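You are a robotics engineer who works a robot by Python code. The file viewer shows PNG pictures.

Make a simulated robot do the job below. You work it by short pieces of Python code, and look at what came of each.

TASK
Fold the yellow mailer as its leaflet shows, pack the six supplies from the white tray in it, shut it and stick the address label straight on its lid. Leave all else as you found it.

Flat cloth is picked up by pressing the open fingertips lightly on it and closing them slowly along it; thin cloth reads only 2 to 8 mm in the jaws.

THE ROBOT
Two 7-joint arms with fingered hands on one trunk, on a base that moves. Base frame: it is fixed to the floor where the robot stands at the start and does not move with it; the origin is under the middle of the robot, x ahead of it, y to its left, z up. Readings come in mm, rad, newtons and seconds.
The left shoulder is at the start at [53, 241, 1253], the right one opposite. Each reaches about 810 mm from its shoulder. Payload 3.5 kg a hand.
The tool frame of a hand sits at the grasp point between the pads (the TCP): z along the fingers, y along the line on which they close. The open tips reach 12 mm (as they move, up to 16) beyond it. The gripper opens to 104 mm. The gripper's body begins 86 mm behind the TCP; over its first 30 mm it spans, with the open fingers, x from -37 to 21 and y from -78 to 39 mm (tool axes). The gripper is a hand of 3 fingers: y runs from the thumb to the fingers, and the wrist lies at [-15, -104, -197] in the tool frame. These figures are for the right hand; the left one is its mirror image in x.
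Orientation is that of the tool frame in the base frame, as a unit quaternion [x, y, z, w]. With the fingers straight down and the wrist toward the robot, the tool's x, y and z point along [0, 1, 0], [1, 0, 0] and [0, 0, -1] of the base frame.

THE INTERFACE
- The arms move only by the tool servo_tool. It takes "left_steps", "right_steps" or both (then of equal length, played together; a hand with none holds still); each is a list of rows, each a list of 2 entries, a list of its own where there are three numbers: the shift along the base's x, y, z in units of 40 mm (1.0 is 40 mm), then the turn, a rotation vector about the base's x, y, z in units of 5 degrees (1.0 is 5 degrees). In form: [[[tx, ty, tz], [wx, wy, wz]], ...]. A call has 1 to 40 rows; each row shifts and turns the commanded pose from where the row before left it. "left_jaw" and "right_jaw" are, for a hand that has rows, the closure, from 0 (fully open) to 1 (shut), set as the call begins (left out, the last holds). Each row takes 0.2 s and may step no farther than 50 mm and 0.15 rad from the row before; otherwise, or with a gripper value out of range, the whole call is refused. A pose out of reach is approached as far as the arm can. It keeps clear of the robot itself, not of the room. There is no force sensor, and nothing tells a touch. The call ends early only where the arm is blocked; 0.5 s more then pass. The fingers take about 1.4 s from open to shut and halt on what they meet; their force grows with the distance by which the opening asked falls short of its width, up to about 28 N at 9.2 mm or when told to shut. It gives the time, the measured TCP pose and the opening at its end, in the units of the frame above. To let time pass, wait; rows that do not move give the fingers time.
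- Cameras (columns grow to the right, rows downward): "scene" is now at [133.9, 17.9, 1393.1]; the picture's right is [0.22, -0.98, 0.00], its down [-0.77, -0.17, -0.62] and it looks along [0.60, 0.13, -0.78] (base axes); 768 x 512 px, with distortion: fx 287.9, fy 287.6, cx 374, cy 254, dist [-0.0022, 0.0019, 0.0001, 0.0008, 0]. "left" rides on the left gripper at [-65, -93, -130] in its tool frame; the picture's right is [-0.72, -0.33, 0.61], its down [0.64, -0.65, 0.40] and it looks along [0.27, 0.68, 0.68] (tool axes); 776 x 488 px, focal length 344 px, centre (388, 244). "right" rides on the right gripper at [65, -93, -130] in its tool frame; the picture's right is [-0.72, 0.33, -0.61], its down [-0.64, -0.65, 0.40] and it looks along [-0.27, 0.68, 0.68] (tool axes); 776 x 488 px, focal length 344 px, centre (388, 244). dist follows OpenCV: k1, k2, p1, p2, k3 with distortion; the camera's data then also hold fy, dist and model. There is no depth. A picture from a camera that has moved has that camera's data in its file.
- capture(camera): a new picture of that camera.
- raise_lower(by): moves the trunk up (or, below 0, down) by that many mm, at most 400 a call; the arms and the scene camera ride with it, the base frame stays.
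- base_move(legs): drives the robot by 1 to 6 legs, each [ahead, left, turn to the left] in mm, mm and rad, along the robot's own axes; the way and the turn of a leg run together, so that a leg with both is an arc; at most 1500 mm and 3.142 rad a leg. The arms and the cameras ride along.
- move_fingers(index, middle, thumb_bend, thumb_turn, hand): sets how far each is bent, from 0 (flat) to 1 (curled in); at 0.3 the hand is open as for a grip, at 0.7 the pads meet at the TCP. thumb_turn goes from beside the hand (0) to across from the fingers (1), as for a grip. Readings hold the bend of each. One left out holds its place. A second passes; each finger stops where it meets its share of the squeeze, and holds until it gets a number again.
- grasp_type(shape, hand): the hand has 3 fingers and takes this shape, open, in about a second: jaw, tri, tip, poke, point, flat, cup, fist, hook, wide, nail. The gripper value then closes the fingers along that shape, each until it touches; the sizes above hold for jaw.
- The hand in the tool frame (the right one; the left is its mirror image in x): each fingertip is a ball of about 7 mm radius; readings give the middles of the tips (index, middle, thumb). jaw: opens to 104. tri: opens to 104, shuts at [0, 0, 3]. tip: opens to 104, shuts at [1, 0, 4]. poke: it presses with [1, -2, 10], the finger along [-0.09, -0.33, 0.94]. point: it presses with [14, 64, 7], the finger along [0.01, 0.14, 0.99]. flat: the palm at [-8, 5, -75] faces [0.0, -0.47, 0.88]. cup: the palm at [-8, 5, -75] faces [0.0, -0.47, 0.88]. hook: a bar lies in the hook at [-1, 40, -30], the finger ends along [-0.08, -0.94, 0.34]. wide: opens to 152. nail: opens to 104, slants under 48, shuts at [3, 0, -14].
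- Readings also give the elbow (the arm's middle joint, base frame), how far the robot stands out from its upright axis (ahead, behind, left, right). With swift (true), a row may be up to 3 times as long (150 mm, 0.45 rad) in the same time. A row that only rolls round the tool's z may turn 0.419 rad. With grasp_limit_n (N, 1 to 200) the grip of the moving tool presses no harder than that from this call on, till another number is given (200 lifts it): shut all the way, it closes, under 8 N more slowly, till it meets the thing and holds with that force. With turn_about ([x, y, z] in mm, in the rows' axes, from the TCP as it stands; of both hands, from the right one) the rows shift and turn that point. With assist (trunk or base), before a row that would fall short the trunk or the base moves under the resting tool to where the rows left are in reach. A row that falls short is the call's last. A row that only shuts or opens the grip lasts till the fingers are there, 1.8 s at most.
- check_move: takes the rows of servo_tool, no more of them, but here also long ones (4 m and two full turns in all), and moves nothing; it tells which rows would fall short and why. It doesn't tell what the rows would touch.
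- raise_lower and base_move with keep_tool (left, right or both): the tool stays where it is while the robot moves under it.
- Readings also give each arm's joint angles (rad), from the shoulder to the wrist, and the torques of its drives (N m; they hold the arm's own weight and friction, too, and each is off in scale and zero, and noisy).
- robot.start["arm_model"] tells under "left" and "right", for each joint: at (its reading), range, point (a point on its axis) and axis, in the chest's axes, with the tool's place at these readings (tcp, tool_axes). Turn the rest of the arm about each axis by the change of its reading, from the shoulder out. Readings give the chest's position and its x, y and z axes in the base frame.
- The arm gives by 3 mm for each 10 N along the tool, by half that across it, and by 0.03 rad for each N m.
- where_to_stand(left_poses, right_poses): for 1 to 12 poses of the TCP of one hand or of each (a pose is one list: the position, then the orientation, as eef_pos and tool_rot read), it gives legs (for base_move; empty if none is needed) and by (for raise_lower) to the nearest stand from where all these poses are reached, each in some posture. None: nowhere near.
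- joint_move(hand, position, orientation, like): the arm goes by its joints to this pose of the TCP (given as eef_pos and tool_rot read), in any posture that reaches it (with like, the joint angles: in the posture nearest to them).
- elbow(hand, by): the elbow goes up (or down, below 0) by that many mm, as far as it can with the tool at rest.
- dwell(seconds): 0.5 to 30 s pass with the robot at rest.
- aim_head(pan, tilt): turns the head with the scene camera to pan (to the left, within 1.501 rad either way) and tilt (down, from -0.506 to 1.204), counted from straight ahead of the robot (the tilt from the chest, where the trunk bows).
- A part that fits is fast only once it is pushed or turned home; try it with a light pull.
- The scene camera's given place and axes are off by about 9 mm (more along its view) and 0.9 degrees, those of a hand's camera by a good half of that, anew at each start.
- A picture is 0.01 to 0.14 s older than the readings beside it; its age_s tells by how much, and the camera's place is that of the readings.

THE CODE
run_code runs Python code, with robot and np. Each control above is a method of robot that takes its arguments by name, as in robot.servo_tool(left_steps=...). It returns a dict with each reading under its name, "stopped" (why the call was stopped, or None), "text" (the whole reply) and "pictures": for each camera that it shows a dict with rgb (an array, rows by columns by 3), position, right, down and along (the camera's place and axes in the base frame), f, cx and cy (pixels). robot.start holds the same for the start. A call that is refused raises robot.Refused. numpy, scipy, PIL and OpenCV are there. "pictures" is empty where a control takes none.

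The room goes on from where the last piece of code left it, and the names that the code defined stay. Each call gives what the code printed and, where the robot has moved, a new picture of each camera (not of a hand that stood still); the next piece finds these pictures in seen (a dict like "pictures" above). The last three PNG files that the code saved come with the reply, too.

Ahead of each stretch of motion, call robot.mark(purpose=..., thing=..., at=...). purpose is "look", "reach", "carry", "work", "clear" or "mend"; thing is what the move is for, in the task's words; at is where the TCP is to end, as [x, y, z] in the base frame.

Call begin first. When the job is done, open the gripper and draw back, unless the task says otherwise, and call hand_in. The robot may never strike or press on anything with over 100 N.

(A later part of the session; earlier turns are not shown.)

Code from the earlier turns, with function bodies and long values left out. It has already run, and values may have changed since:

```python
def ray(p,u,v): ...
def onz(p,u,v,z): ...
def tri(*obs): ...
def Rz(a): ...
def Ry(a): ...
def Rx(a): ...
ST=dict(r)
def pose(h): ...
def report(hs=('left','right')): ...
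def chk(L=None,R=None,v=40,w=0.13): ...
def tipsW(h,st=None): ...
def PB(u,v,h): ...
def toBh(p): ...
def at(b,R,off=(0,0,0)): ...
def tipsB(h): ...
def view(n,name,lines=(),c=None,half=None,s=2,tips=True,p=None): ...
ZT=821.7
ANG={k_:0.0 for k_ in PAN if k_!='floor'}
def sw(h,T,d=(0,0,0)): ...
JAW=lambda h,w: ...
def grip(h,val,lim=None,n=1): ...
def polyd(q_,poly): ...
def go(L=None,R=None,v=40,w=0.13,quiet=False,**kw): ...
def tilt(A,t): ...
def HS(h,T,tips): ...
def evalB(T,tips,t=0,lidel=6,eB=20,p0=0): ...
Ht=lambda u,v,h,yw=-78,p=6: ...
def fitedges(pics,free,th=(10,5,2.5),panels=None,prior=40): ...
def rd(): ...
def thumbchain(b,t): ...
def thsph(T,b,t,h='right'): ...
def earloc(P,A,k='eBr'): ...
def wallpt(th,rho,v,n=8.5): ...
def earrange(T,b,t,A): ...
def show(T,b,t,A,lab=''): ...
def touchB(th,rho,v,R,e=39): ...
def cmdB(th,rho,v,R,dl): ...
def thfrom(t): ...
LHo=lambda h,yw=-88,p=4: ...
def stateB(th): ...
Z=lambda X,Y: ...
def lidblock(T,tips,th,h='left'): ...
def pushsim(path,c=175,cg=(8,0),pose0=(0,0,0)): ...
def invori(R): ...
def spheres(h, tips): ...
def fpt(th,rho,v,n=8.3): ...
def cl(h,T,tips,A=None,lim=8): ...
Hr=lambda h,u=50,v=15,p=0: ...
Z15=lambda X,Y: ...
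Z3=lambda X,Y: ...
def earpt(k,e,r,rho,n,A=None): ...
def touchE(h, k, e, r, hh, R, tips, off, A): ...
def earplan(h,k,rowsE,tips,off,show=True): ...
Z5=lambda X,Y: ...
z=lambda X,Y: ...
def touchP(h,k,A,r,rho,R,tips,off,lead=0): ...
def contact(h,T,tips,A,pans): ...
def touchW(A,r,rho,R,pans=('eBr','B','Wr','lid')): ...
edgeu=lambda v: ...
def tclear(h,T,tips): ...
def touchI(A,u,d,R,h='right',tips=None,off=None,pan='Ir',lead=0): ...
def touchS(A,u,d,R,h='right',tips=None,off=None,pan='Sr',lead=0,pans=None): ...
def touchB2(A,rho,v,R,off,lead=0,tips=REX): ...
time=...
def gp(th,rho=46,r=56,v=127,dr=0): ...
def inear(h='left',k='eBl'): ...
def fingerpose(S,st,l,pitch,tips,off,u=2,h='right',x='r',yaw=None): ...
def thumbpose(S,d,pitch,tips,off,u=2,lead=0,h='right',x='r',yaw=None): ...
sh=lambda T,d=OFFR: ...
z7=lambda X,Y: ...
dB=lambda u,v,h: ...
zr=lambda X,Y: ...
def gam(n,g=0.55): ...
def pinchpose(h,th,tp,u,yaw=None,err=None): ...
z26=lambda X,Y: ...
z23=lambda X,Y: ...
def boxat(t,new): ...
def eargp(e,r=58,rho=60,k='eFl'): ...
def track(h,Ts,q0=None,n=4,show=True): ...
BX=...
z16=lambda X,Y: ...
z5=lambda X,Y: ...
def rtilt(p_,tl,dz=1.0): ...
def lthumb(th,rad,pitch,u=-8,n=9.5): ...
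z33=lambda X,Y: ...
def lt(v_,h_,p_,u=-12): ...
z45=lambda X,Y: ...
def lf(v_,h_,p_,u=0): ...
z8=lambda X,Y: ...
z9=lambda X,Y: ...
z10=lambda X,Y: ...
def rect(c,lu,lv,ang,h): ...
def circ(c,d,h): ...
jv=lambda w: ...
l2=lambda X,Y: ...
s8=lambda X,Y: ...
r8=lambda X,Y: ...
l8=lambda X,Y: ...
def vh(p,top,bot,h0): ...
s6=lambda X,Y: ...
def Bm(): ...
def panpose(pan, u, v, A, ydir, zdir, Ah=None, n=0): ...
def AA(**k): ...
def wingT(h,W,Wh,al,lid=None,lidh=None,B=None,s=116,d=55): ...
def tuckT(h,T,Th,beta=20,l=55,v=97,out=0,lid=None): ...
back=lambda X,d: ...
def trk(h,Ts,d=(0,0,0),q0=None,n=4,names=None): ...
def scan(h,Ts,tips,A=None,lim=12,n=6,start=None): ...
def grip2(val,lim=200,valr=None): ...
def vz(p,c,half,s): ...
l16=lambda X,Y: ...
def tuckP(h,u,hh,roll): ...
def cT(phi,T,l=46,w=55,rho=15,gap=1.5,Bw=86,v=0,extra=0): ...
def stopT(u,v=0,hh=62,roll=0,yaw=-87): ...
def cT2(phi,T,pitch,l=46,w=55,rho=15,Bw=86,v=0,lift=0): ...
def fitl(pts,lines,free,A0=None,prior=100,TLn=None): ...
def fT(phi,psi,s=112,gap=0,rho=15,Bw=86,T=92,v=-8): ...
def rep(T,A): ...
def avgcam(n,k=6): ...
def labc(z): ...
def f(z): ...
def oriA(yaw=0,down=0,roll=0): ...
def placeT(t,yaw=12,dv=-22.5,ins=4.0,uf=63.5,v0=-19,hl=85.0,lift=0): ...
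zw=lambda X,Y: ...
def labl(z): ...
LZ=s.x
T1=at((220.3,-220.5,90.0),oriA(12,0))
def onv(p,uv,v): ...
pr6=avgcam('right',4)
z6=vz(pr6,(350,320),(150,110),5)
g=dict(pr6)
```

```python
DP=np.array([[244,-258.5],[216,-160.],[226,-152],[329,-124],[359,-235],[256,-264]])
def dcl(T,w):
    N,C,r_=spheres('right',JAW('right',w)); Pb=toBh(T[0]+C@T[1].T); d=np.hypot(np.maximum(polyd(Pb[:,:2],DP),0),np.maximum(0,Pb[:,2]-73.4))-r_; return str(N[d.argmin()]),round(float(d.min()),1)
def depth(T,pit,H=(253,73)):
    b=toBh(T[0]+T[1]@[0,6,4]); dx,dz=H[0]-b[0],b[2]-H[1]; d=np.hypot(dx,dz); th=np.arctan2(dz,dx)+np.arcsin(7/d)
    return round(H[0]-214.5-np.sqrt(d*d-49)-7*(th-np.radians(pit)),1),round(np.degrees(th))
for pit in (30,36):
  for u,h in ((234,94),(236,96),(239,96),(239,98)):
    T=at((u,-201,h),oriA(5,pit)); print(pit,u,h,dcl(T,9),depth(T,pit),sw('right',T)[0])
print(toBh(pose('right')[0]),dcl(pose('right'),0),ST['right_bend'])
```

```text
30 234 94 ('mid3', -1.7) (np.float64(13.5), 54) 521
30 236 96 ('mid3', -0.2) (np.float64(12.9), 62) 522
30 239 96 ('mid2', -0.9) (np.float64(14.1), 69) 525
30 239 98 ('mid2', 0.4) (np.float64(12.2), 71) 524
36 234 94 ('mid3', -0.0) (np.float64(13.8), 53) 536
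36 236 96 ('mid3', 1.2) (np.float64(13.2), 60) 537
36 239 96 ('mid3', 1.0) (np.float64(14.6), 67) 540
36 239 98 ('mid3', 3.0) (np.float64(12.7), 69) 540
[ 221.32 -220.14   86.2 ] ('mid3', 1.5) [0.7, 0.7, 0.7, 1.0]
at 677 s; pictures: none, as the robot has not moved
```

```python
Rg=[at((221.5,-219,97.5),oriA(11,12)),at((228.5,-211,99.5),oriA(8,26)),at((237.5,-202,99),oriA(5,36))]
o=chk(R=Rg,v=6,w=0.1)
if 'every row' in o['text']:
    robot.mark(purpose='mend',thing='address label',at=list(map(float,Rg[-1][0])))
    go(R=Rg,v=6,w=0.1,right_jaw=jv(9))
    time.sleep(0.6); print(tipsB('right'))
    pr7=view('right','a.png',p=avgcam('right',3),lines=[labl(LZ)],c=(380,300),half=(150,110),s=5,tips=False)
    ps7=view('scene','b.png',p=avgcam('scene',4),lines=[labl(LZ)],tips=False,c=(460,200),half=(45,40),s=12)
```

```text
every row is in reach
right fingertips at the last pose, as now bent (base frame): [[643.0, -71.0, 915.0], [646.0, -54.0, 912.0], [650.0, -67.0, 924.0]]
right [643.8 -64.8 918.5] err [ 1.2  1.2 -2.2] rot err [ 0.1 -0.2 -0.4] w 6.8 q [1.546, 0.37, -2.068, 0.986, 1.588, -0.84, -2.435]
[[ 237.7 -205.5   87.7]
 [ 233.2 -190.2   85.9]
 [ 248.4 -199.2  105.5]]
at 679 s; pictures: scene, right, a.png, b.png
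```

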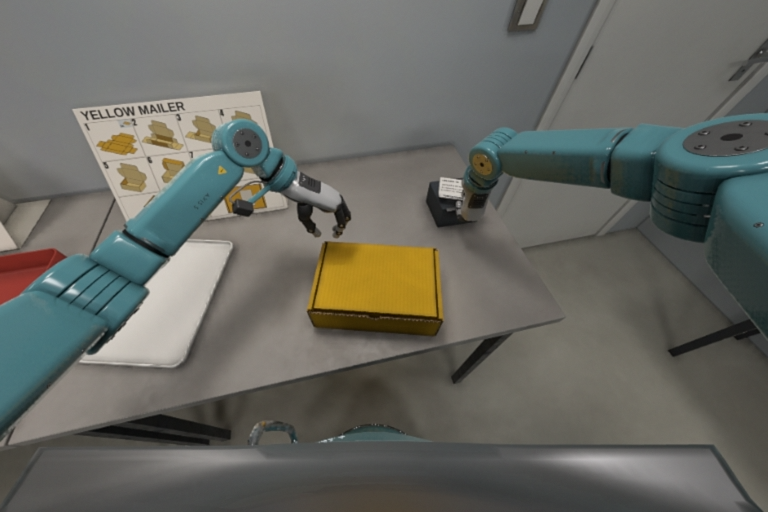

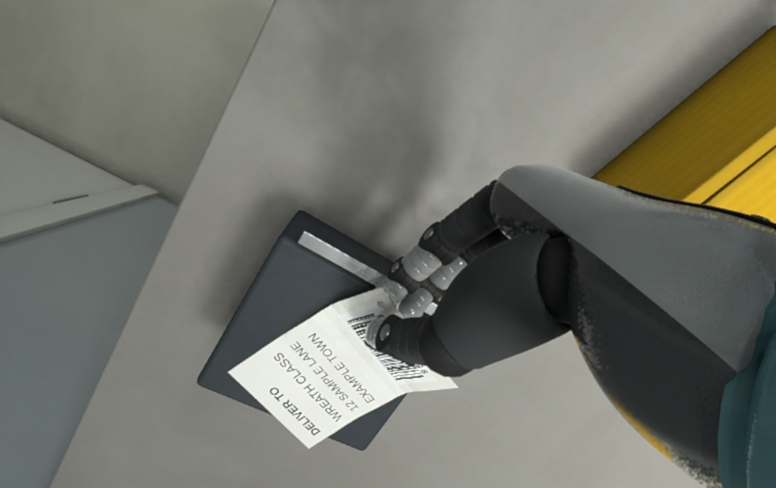

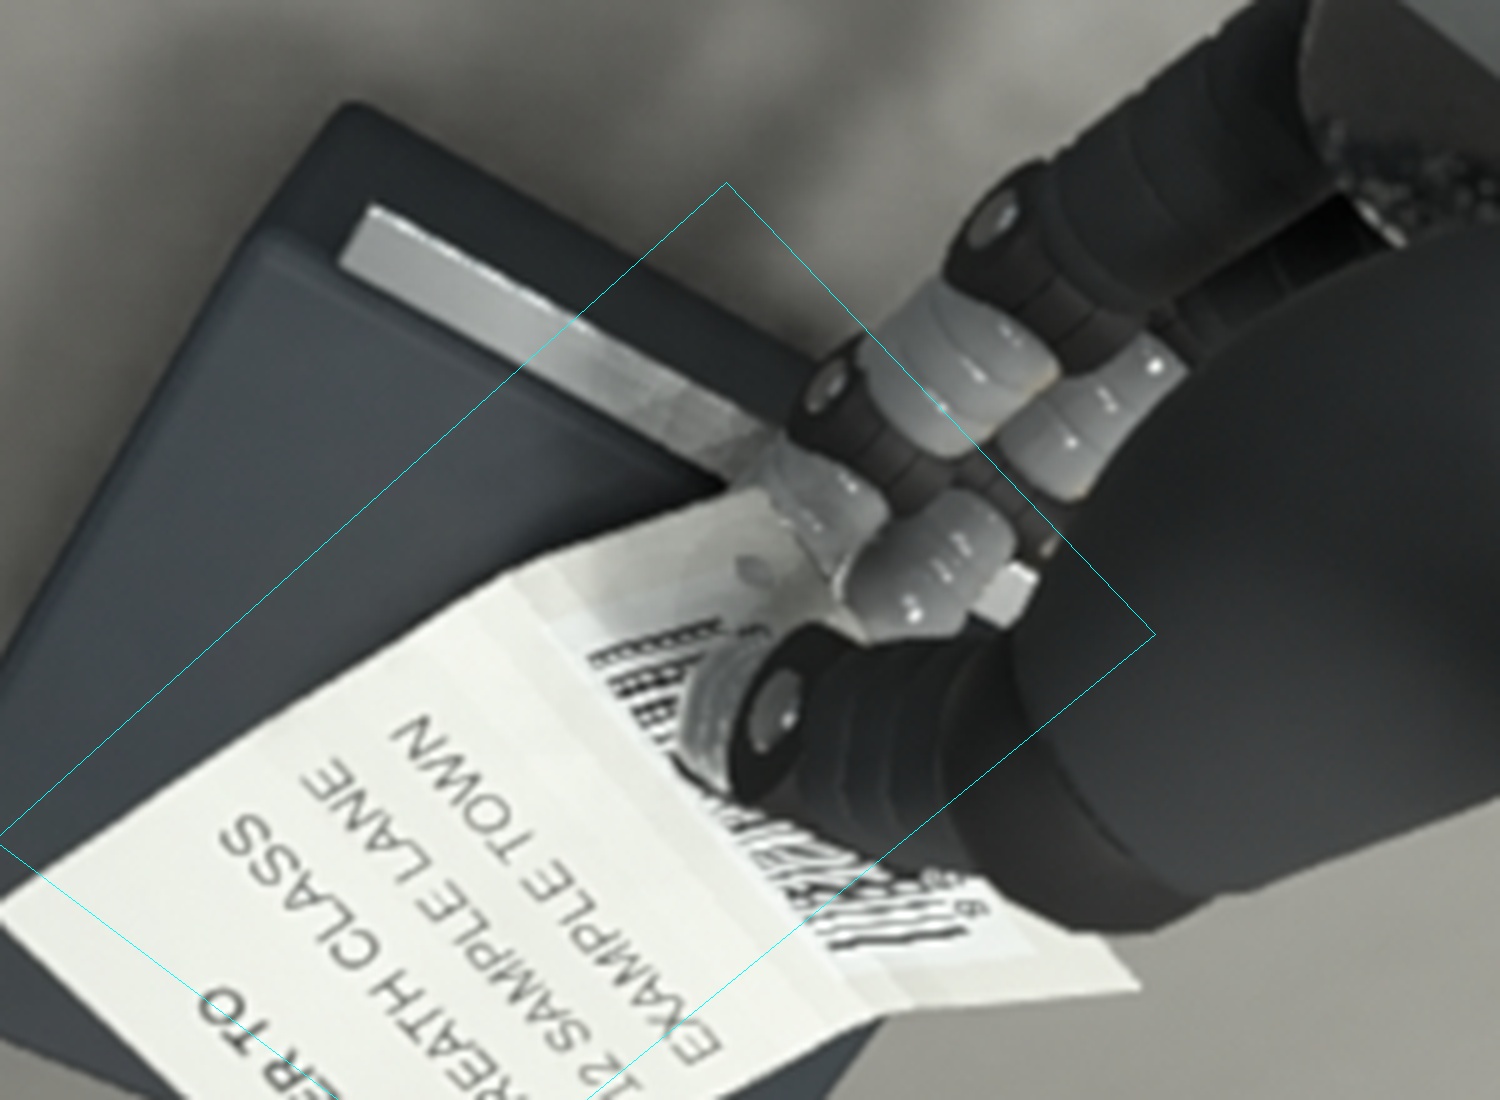

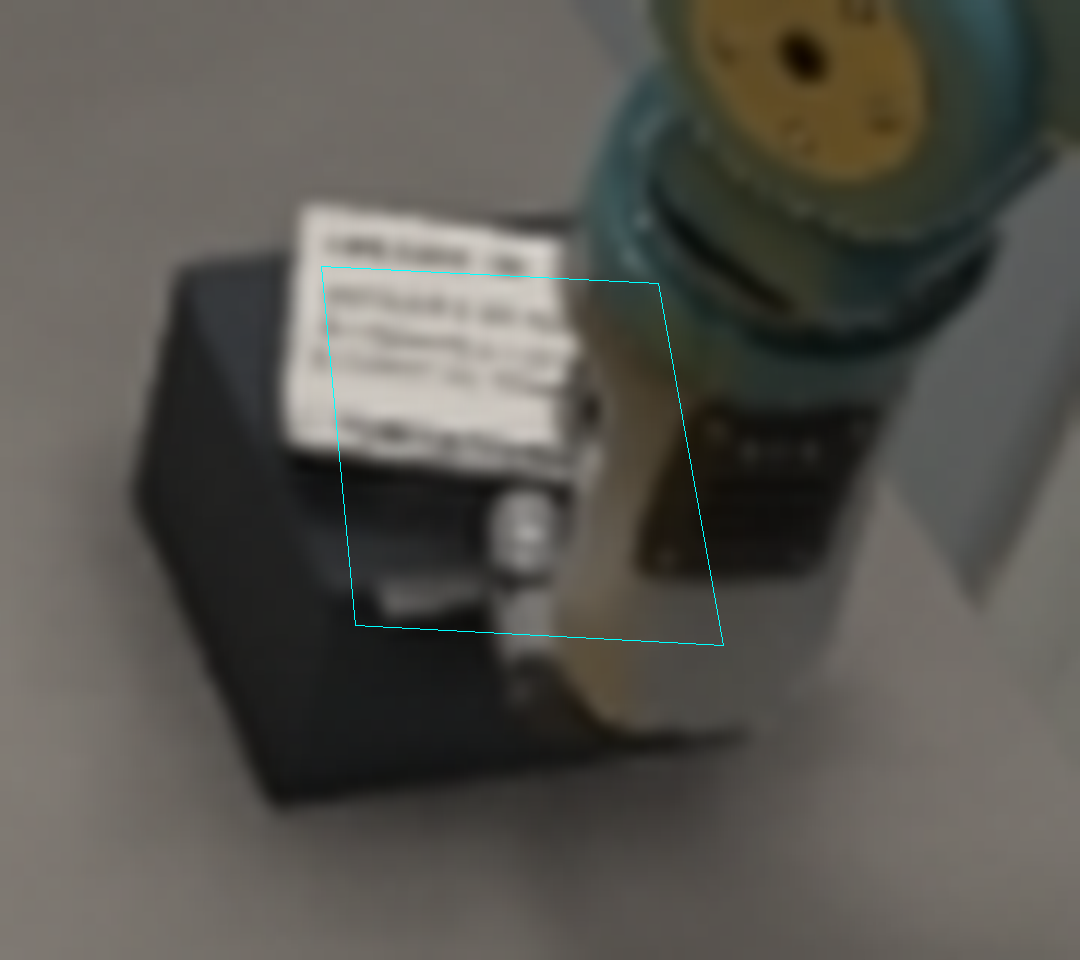

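```python
print(toBh(pr7['position']))
view('right','a.png',p=pr7,c=(345,345),half=(130,110),s=5,tips=True)
z7=vz(pr7,(380,300),(150,110),5); zs7=vz(ps7,(460,200),(45,40),12)
X,e=tri((pr7,*z7(1143,990)),(ps7,*zs7(285,445))); print('NL',toBh(X),e)
X,e=tri((pr7,308.5,448.5),(ps7,*zs7(303,200))); print('FL',toBh(X),e)
print('FR',toBh(onz(pr7,228,372.5,ZT+72.5)),'FL',toBh(onz(pr7,308.5,448.5,ZT+72.5)))
print('kinkR',toBh(onz(pr7,*z7(505,572),ZT+72.5)),'kinkL',toBh(onz(pr7,*z7(880,1015),ZT+72.5)))
for h_ in (85,90,95,100): print(h_,toBh(onz(pr7,*z7(765,488),ZT+h_)).round(1),toBh(onz(pr7,*z7(1143,990),ZT+h_)).round(1),toBh(onz(pr7,*z7(753,572),ZT+h_)).round(1))
print(ST['right_bend'],((tipsW('right')-pose('right')[0])@pose('right')[1]).round(1))
```

```text
[ 192.89 -275.34  252.31]
NL [ 240.73 -138.37   98.4 ] [0.5, 0.5]
FL [ 347.18 -152.59   76.  ] [1.6, 1.6]
FR [ 338.31 -226.37   72.5 ] FL [ 348.15 -151.4    72.5 ]
kinkR [ 264.47 -216.42   72.5 ] kinkL [ 274.67 -138.21   72.5 ]
85 [ 233.1 -208.4   85. ] [ 244.4 -127.    85. ] [ 240.7 -201.9   85. ]
90 [ 231.9 -210.4   90. ] [ 242.9 -131.5   90. ] [ 239.2 -204.1   90. ]
95 [ 230.7 -212.4   95. ] [ 241.4 -135.9   95. ] [ 237.8 -206.3   95. ]
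100 [ 229.5 -214.4  100. ] [ 239.8 -140.3  100. ] [ 236.4 -208.5  100. ]
[0.69, 0.68, 0.66, 1.0] [[  5.    7.9   4.6]
 [-10.6  11.3   3. ]
 [ -0.4 -13.1   3.2]]
at 679 s; pictures: a.png
```

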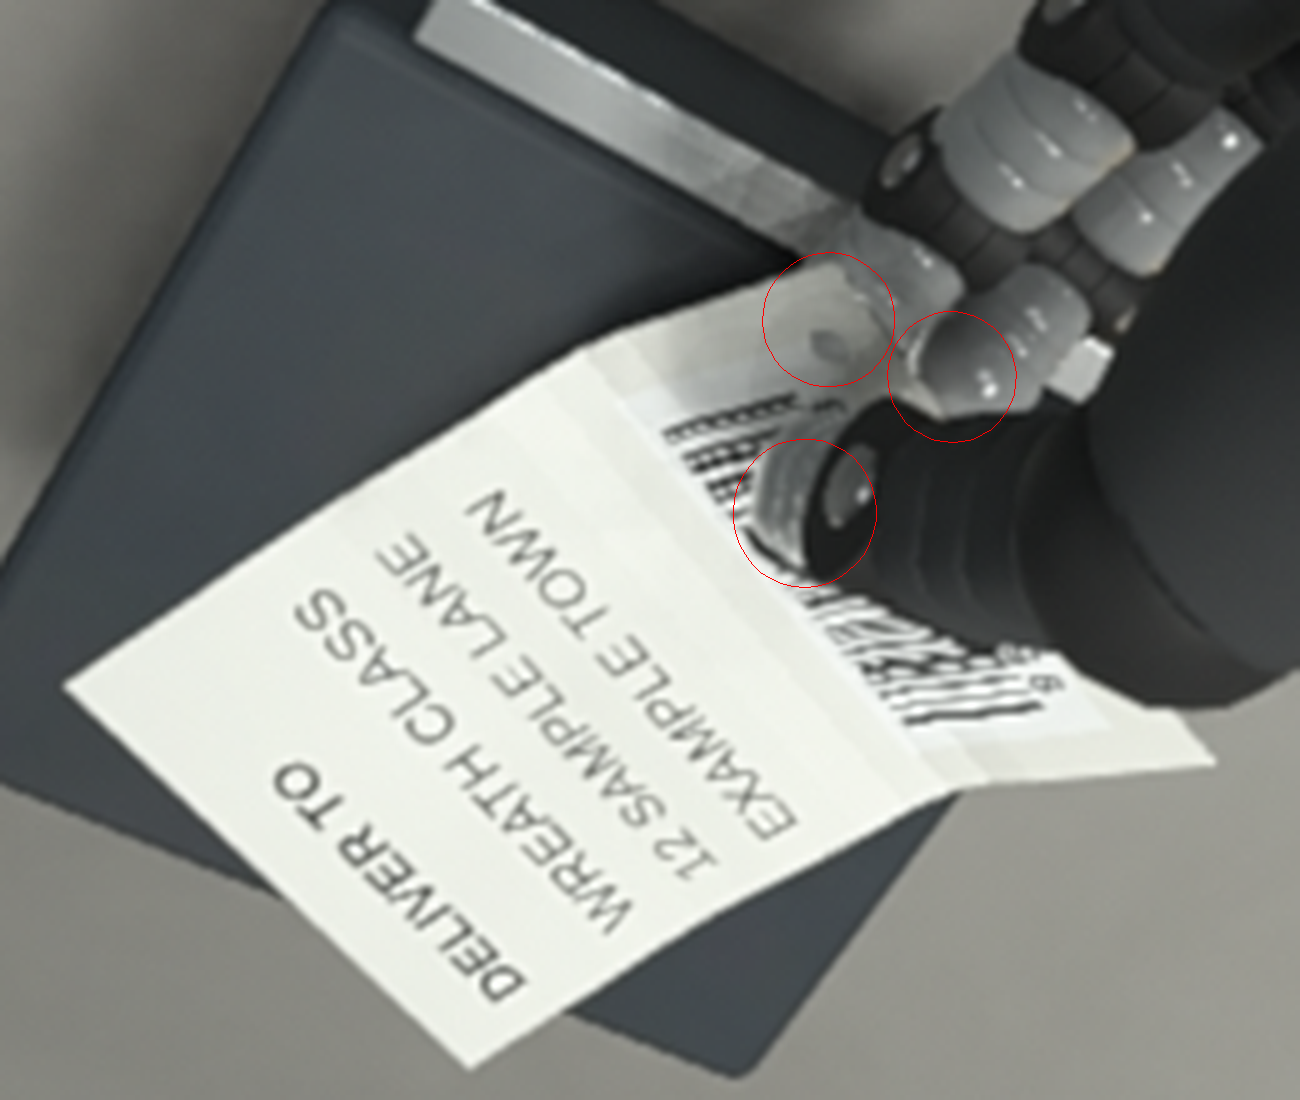

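```python
grip('right',1.0,lim=14)
time.sleep(0.4); print(tipsB('right'))
pr8=view('right','a.png',p=avgcam('right',3),c=(345,345),half=(130,110),s=5,tips=False)
```

```text
right width 0.9 [0.71, 0.71, 0.71, 1.0] None
[[ 237.9 -207.    91.6]
 [ 236.8 -189.1   90.5]
 [ 242.9 -200.1  101.3]]
at 680 s; pictures: scene, right, a.png
```

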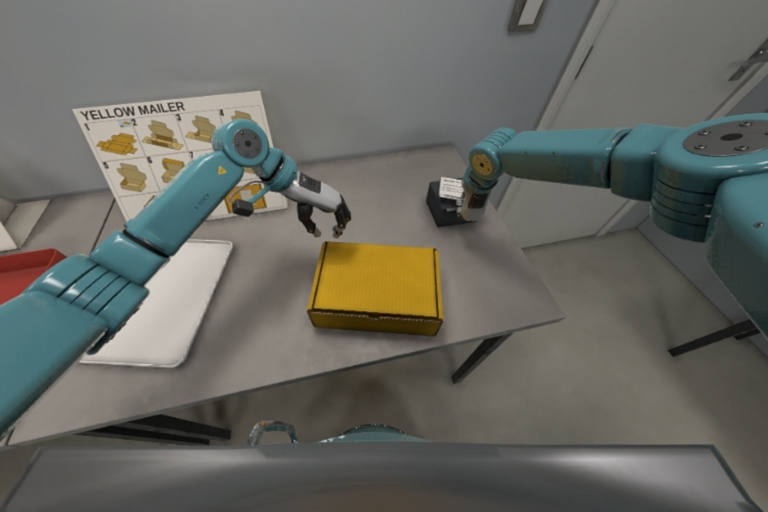

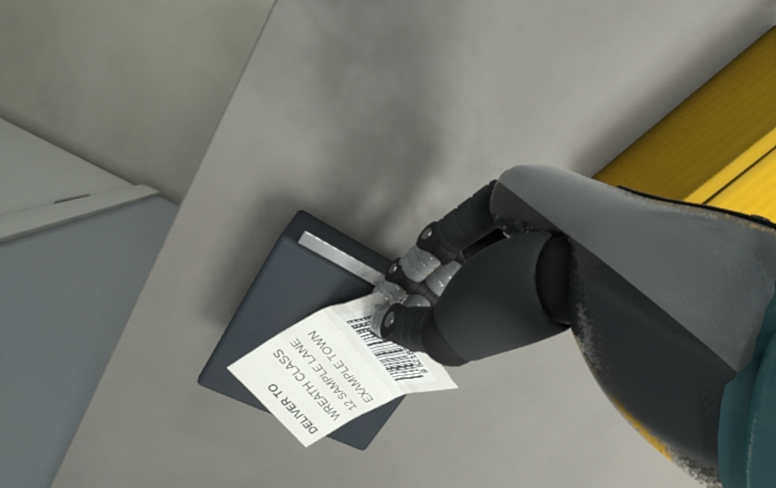

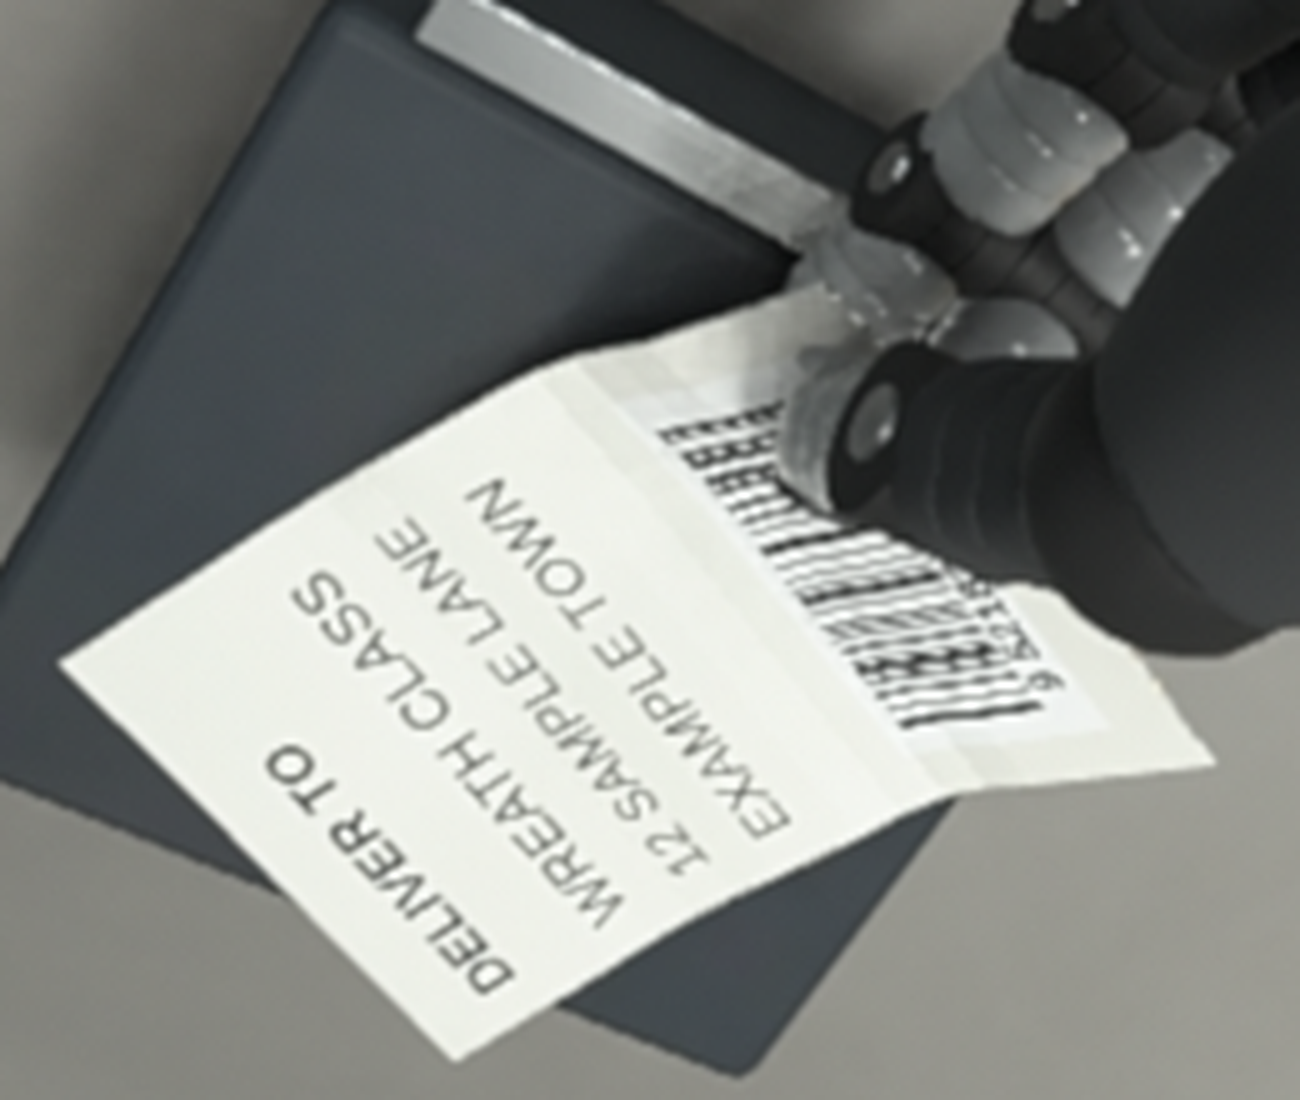

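```python
Rl=[at((236,-203,115),oriA(7,27)),at((230,-204,140),oriA(10,14))]
o=chk(R=Rl,v=8,w=0.07)
if 'every row' in o['text']:
    robot.mark(purpose='carry',thing='address label',at=list(map(float,Rl[-1][0])))
    go(R=Rl,v=8,w=0.07)
    time.sleep(0.8); print(tipsB('right'))
    pr9=view('right','a.png',p=avgcam('right',3),c=(360,320),half=(150,110),s=5,tips=False)
    ps9=view('scene','b.png',p=avgcam('scene',4),tips=False,c=(460,195),half=(45,40),s=12)
    pl9=view('left','c.png',p=avgcam('left',3),c=(290,130),half=(120,90),s=5,tips=False)
```

```text
every row is in reach
right fingertips at the last pose, as now bent (base frame): [[636.0, -70.0, 955.0], [639.0, -53.0, 954.0], [639.0, -65.0, 966.0]]
right [636.3 -66.  960.6] err [ 1.4 -1.  -1.1] rot err [ 0.1 -0.4  0. ] w 0.0 q [1.581, 0.6, -2.105, 1.461, 0.752, -0.648, -1.772]
[[ 233.9 -210.4  133.8]
 [ 231.6 -192.6  132.9]
 [ 235.2 -203.6  143.3]]
at 682 s; pictures: scene, right, a.png, b.png, c.png
```

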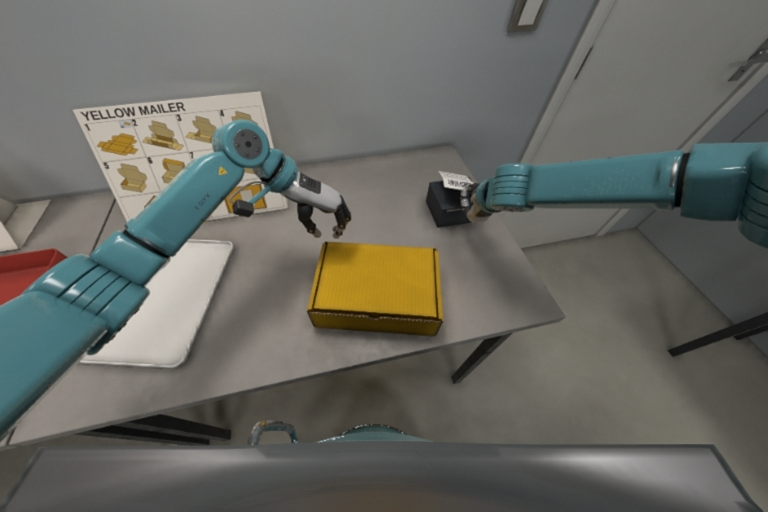

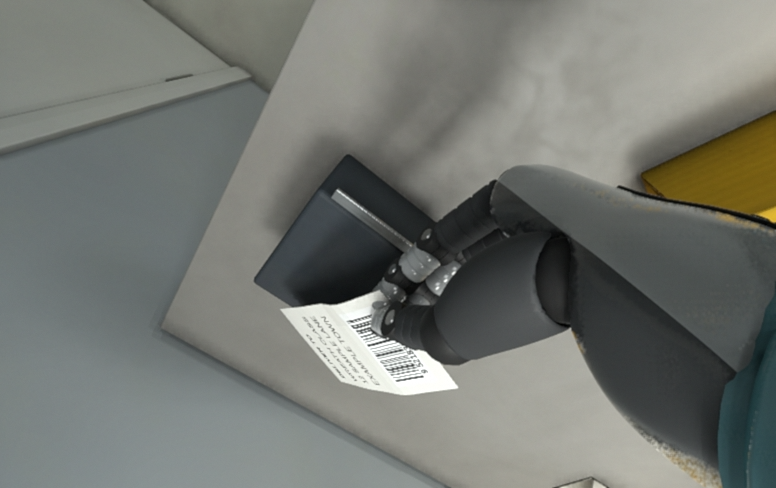

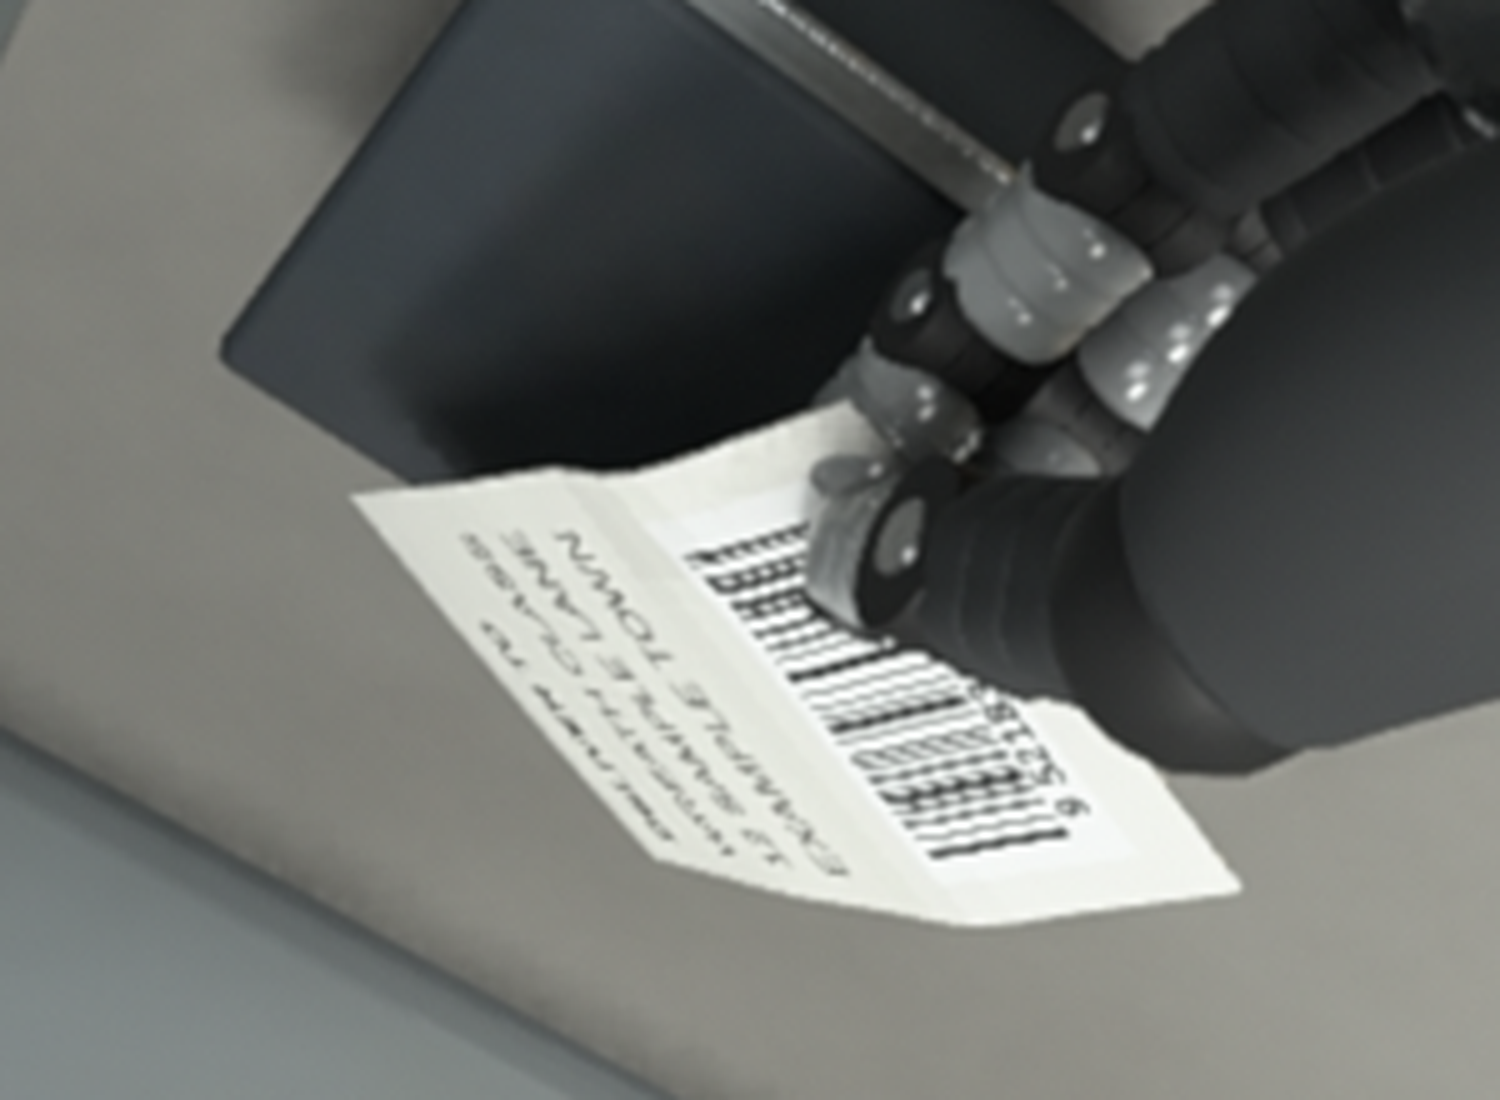

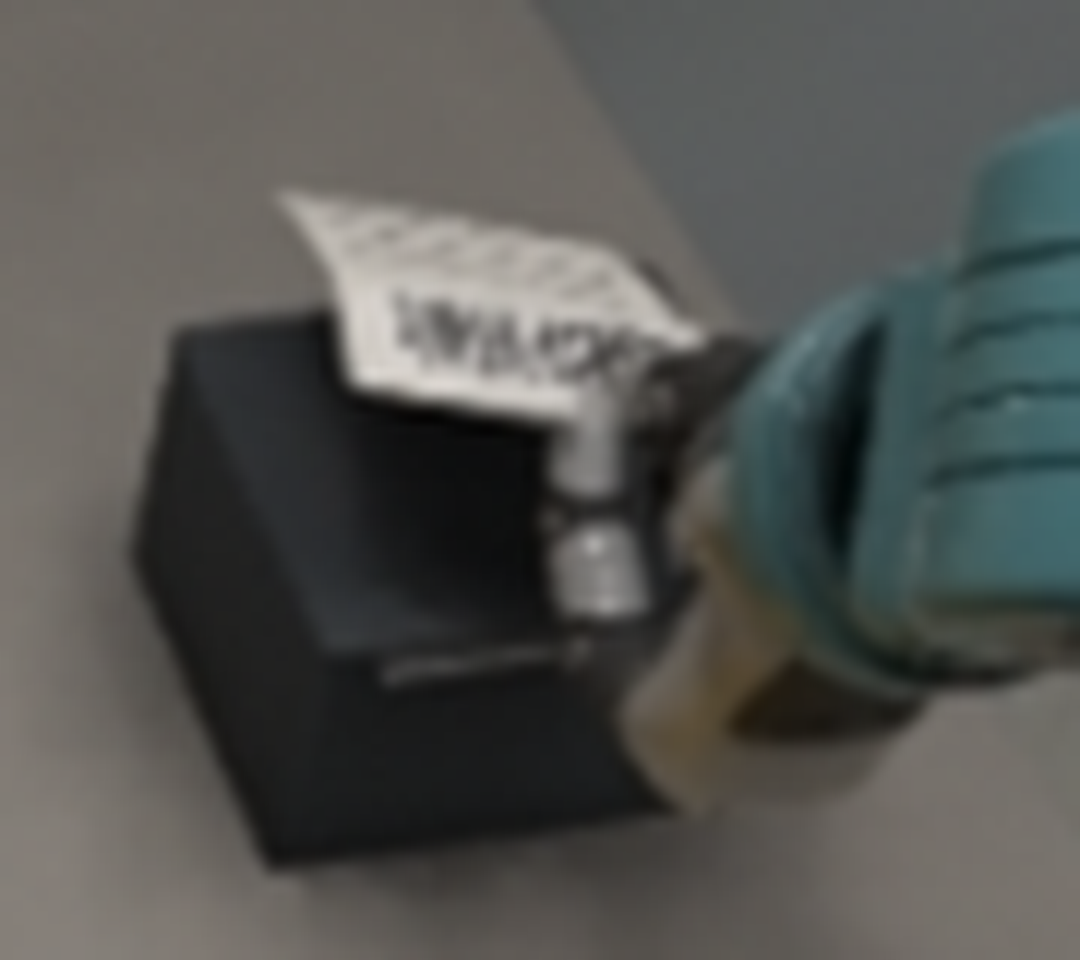

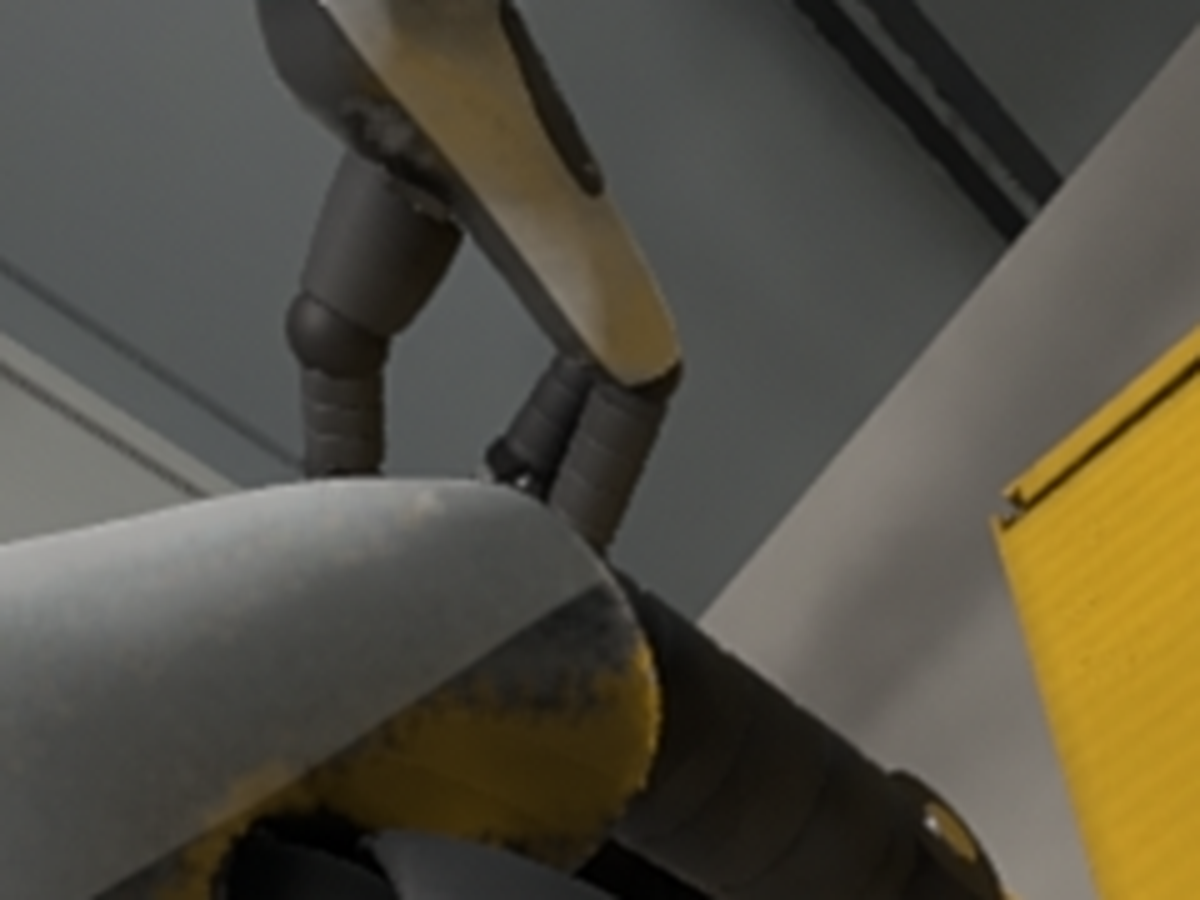

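```python
z9=vz(pr9,(360,320),(150,110),5); zs9=vz(ps9,(460,195),(45,40),12)
LH={}
for k,a,b in [('NL',(1245,888),(348,385)),('FL',(655,858),(275,188)),('FR',(347,495),(605,240)),('kL',(975,927),(332,280))]:
    X,e=tri((pr9,*z9(*a)),(ps9,*zs9(*b))); LH[k]=toBh(X); print(k,toBh(X).round(1),e)
print('NR',toBh(onz(pr9,*z9(852,398),ZT+140.5)).round(1))
d=LH['FL']-LH['FR']; print(np.linalg.norm(d),np.degrees(np.arctan2(-d[0],d[1])),np.linalg.norm(LH['FL']-LH['kL']),np.linalg.norm(LH['NL']-LH['kL']))
print(toBh(pose('right')[0]))
```

```text
NL [ 225.1 -141.9  144.1] [1.5, 1.5]
FL [ 331.7 -139.4  108.4] [1.8, 1.8]
FR [ 330.8 -214.6   98.9] [2.3, 2.3]
kL [ 263.  -142.   139.2] [1.5, 1.5]
NR [ 221.6 -219.   140.5]
75.82308355639464 -0.6920804257681118 75.33478612168487 38.200261779207715
[ 231.7  -204.39  138.9 ]
at 682 s; pictures: none, as the robot has not moved
```

```python
Ra=Rz(BX['a'])
def oriH(pit,yaw=0,roll=-5): return Ra@Rz(yaw)@Ry(pit-14)@Rx(roll)@Ra.T@oriA(10,14)
Rc=[at((130,-160,153),oriH(14,0,-2)),at((20,-80,152),oriH(14,0,-4)),at((-37.5,-44.5,140),oriH(14))]
trk('right',Rc+[at((-37,-44.5,120),oriH(20)),at((-36,-44.5,108),oriH(48))])
for pit,h in ((14,120),(25,116),(35,112),(45,108),(55,106)): print(pit,h,[cl('right',at((-36,-44.5,h),oriH(pit)),JAW('right',w),dict(ANG,lid=95.3),lim=15) for w in (0,12)])
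o=chk(R=Rc,v=25)
if 'every row' in o['text']:
    robot.mark(purpose='carry',thing='address label',at=list(map(float,Rc[-1][0])))
    go(R=Rc,v=[25,28,18])
    time.sleep(1.0); print(tipsB('right'))
    TG=rect((5,-20.5),115,77,0,83); LIDR=[PB(-76.6,117.6,81),PB(87,119,83.6),PB(87,-121,83.6),PB(-76.7,-121.8,80.6),PB(-76.6,117.6,81)]
    prA=view('right','a.png',p=avgcam('right',3),lines=[TG,LIDR],s=2,tips=False)
    psA=view('scene','b.png',p=avgcam('scene',4),lines=[TG,LIDR],tips=False,c=(378,280),half=(75,55),s=9)
    plA=view('left','c.png',p=avgcam('left',3),lines=[TG,LIDR],c=(460,150),half=(160,120),s=4,tips=False)
```

```text
0 [ 130. -160.  153.] [ 1.17  0.72 -1.55  1.91  0.48 -1.2  -1.86] e 0.0 m 0.61 sw (383, array([ -36., -169.,  302.])) elb [-136. -425.  356.]
   1 [ 20. -80. 152.] [ 1.15  0.49 -1.69  2.14  0.35 -1.6  -1.56] e 0.0 m 0.38 sw (330, array([-146.,  -84.,  301.])) elb [-115. -360.  331.]
   2 [-38. -44. 140.] [ 1.19  0.29 -1.86  2.15  0.36 -1.75 -1.34] e 0.0 m 0.26 sw (326, array([-204.,  -46.,  289.])) elb [-101. -303.  329.]
   3 [-37. -44. 120.] [ 1.21  0.31 -1.85  2.11  0.47 -1.65 -1.35] e 0.0 m 0.36 sw (337, array([-187.,  -46.,  286.])) elb [-100. -307.  334.]
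   4 [-36. -44. 108.] [ 1.35  0.36 -1.74  1.91  1.14 -1.39 -1.63] e 0.0 m 0.6 sw (381, array([-90., -46., 325.])) elb [ -85. -320.  377.]
14 120 [{'F': ('mid1', 2.3), 'lid': ('mid1', 4.1), 'tuck': ('mid1', 4.1)}, {'F': ('mid1', -1.1), 'lid': ('mid1', -0.1), 'tuck': ('mid1', -0.1)}]
25 116 [{'F': ('mid1', 5.0), 'lid': ('mid2', 9.5), 'tuck': ('mid1', 9.7)}, {'F': ('mid1', -0.3), 'lid': ('mid2', 4.3), 'tuck': ('mid2', 4.9)}]
35 112 [{'F': ('mid1', 8.5), 'lid': ('mid2', 9.8), 'tuck': ('mid2', 11.7)}, {'F': ('mid1', 4.0), 'lid': ('mid2', 4.6), 'tuck': ('mid2', 6.6)}]
45 108 [{'F': ('mid1', 12.8), 'lid': ('mid2', 9.5), 'tuck': ('mid2', 13.6)}, {'F': ('mid1', 9.1), 'lid': ('mid2', 4.9), 'tuck': ('mid2', 9.4)}]
55 106 [{'lid': ('idx3', 9.2)}, {'F': ('mid2', 13.2), 'lid': ('idx3', 5.9), 'tuck': ('mid2', 10.5)}]
every row is in reach
right fingertips at the last pose, as now bent (base frame): [[449.0, 179.0, 955.0], [453.0, 195.0, 953.0], [452.0, 185.0, 964.0]]
right [449.1 185.3 959.9] err [ 0.8  0.9 -1.8] rot err [-0.1 -0.5 -0. ] w 0.0 q [1.377, 0.215, -2.042, 2.143, 0.468, -1.655, -1.14]
[[-34.9 -49.8 133.6]
 [-37.2 -32.2 131.2]
 [-33.7 -42.2 142.5]]
at 685 s; pictures: scene, right, a.png, b.png, c.png
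```

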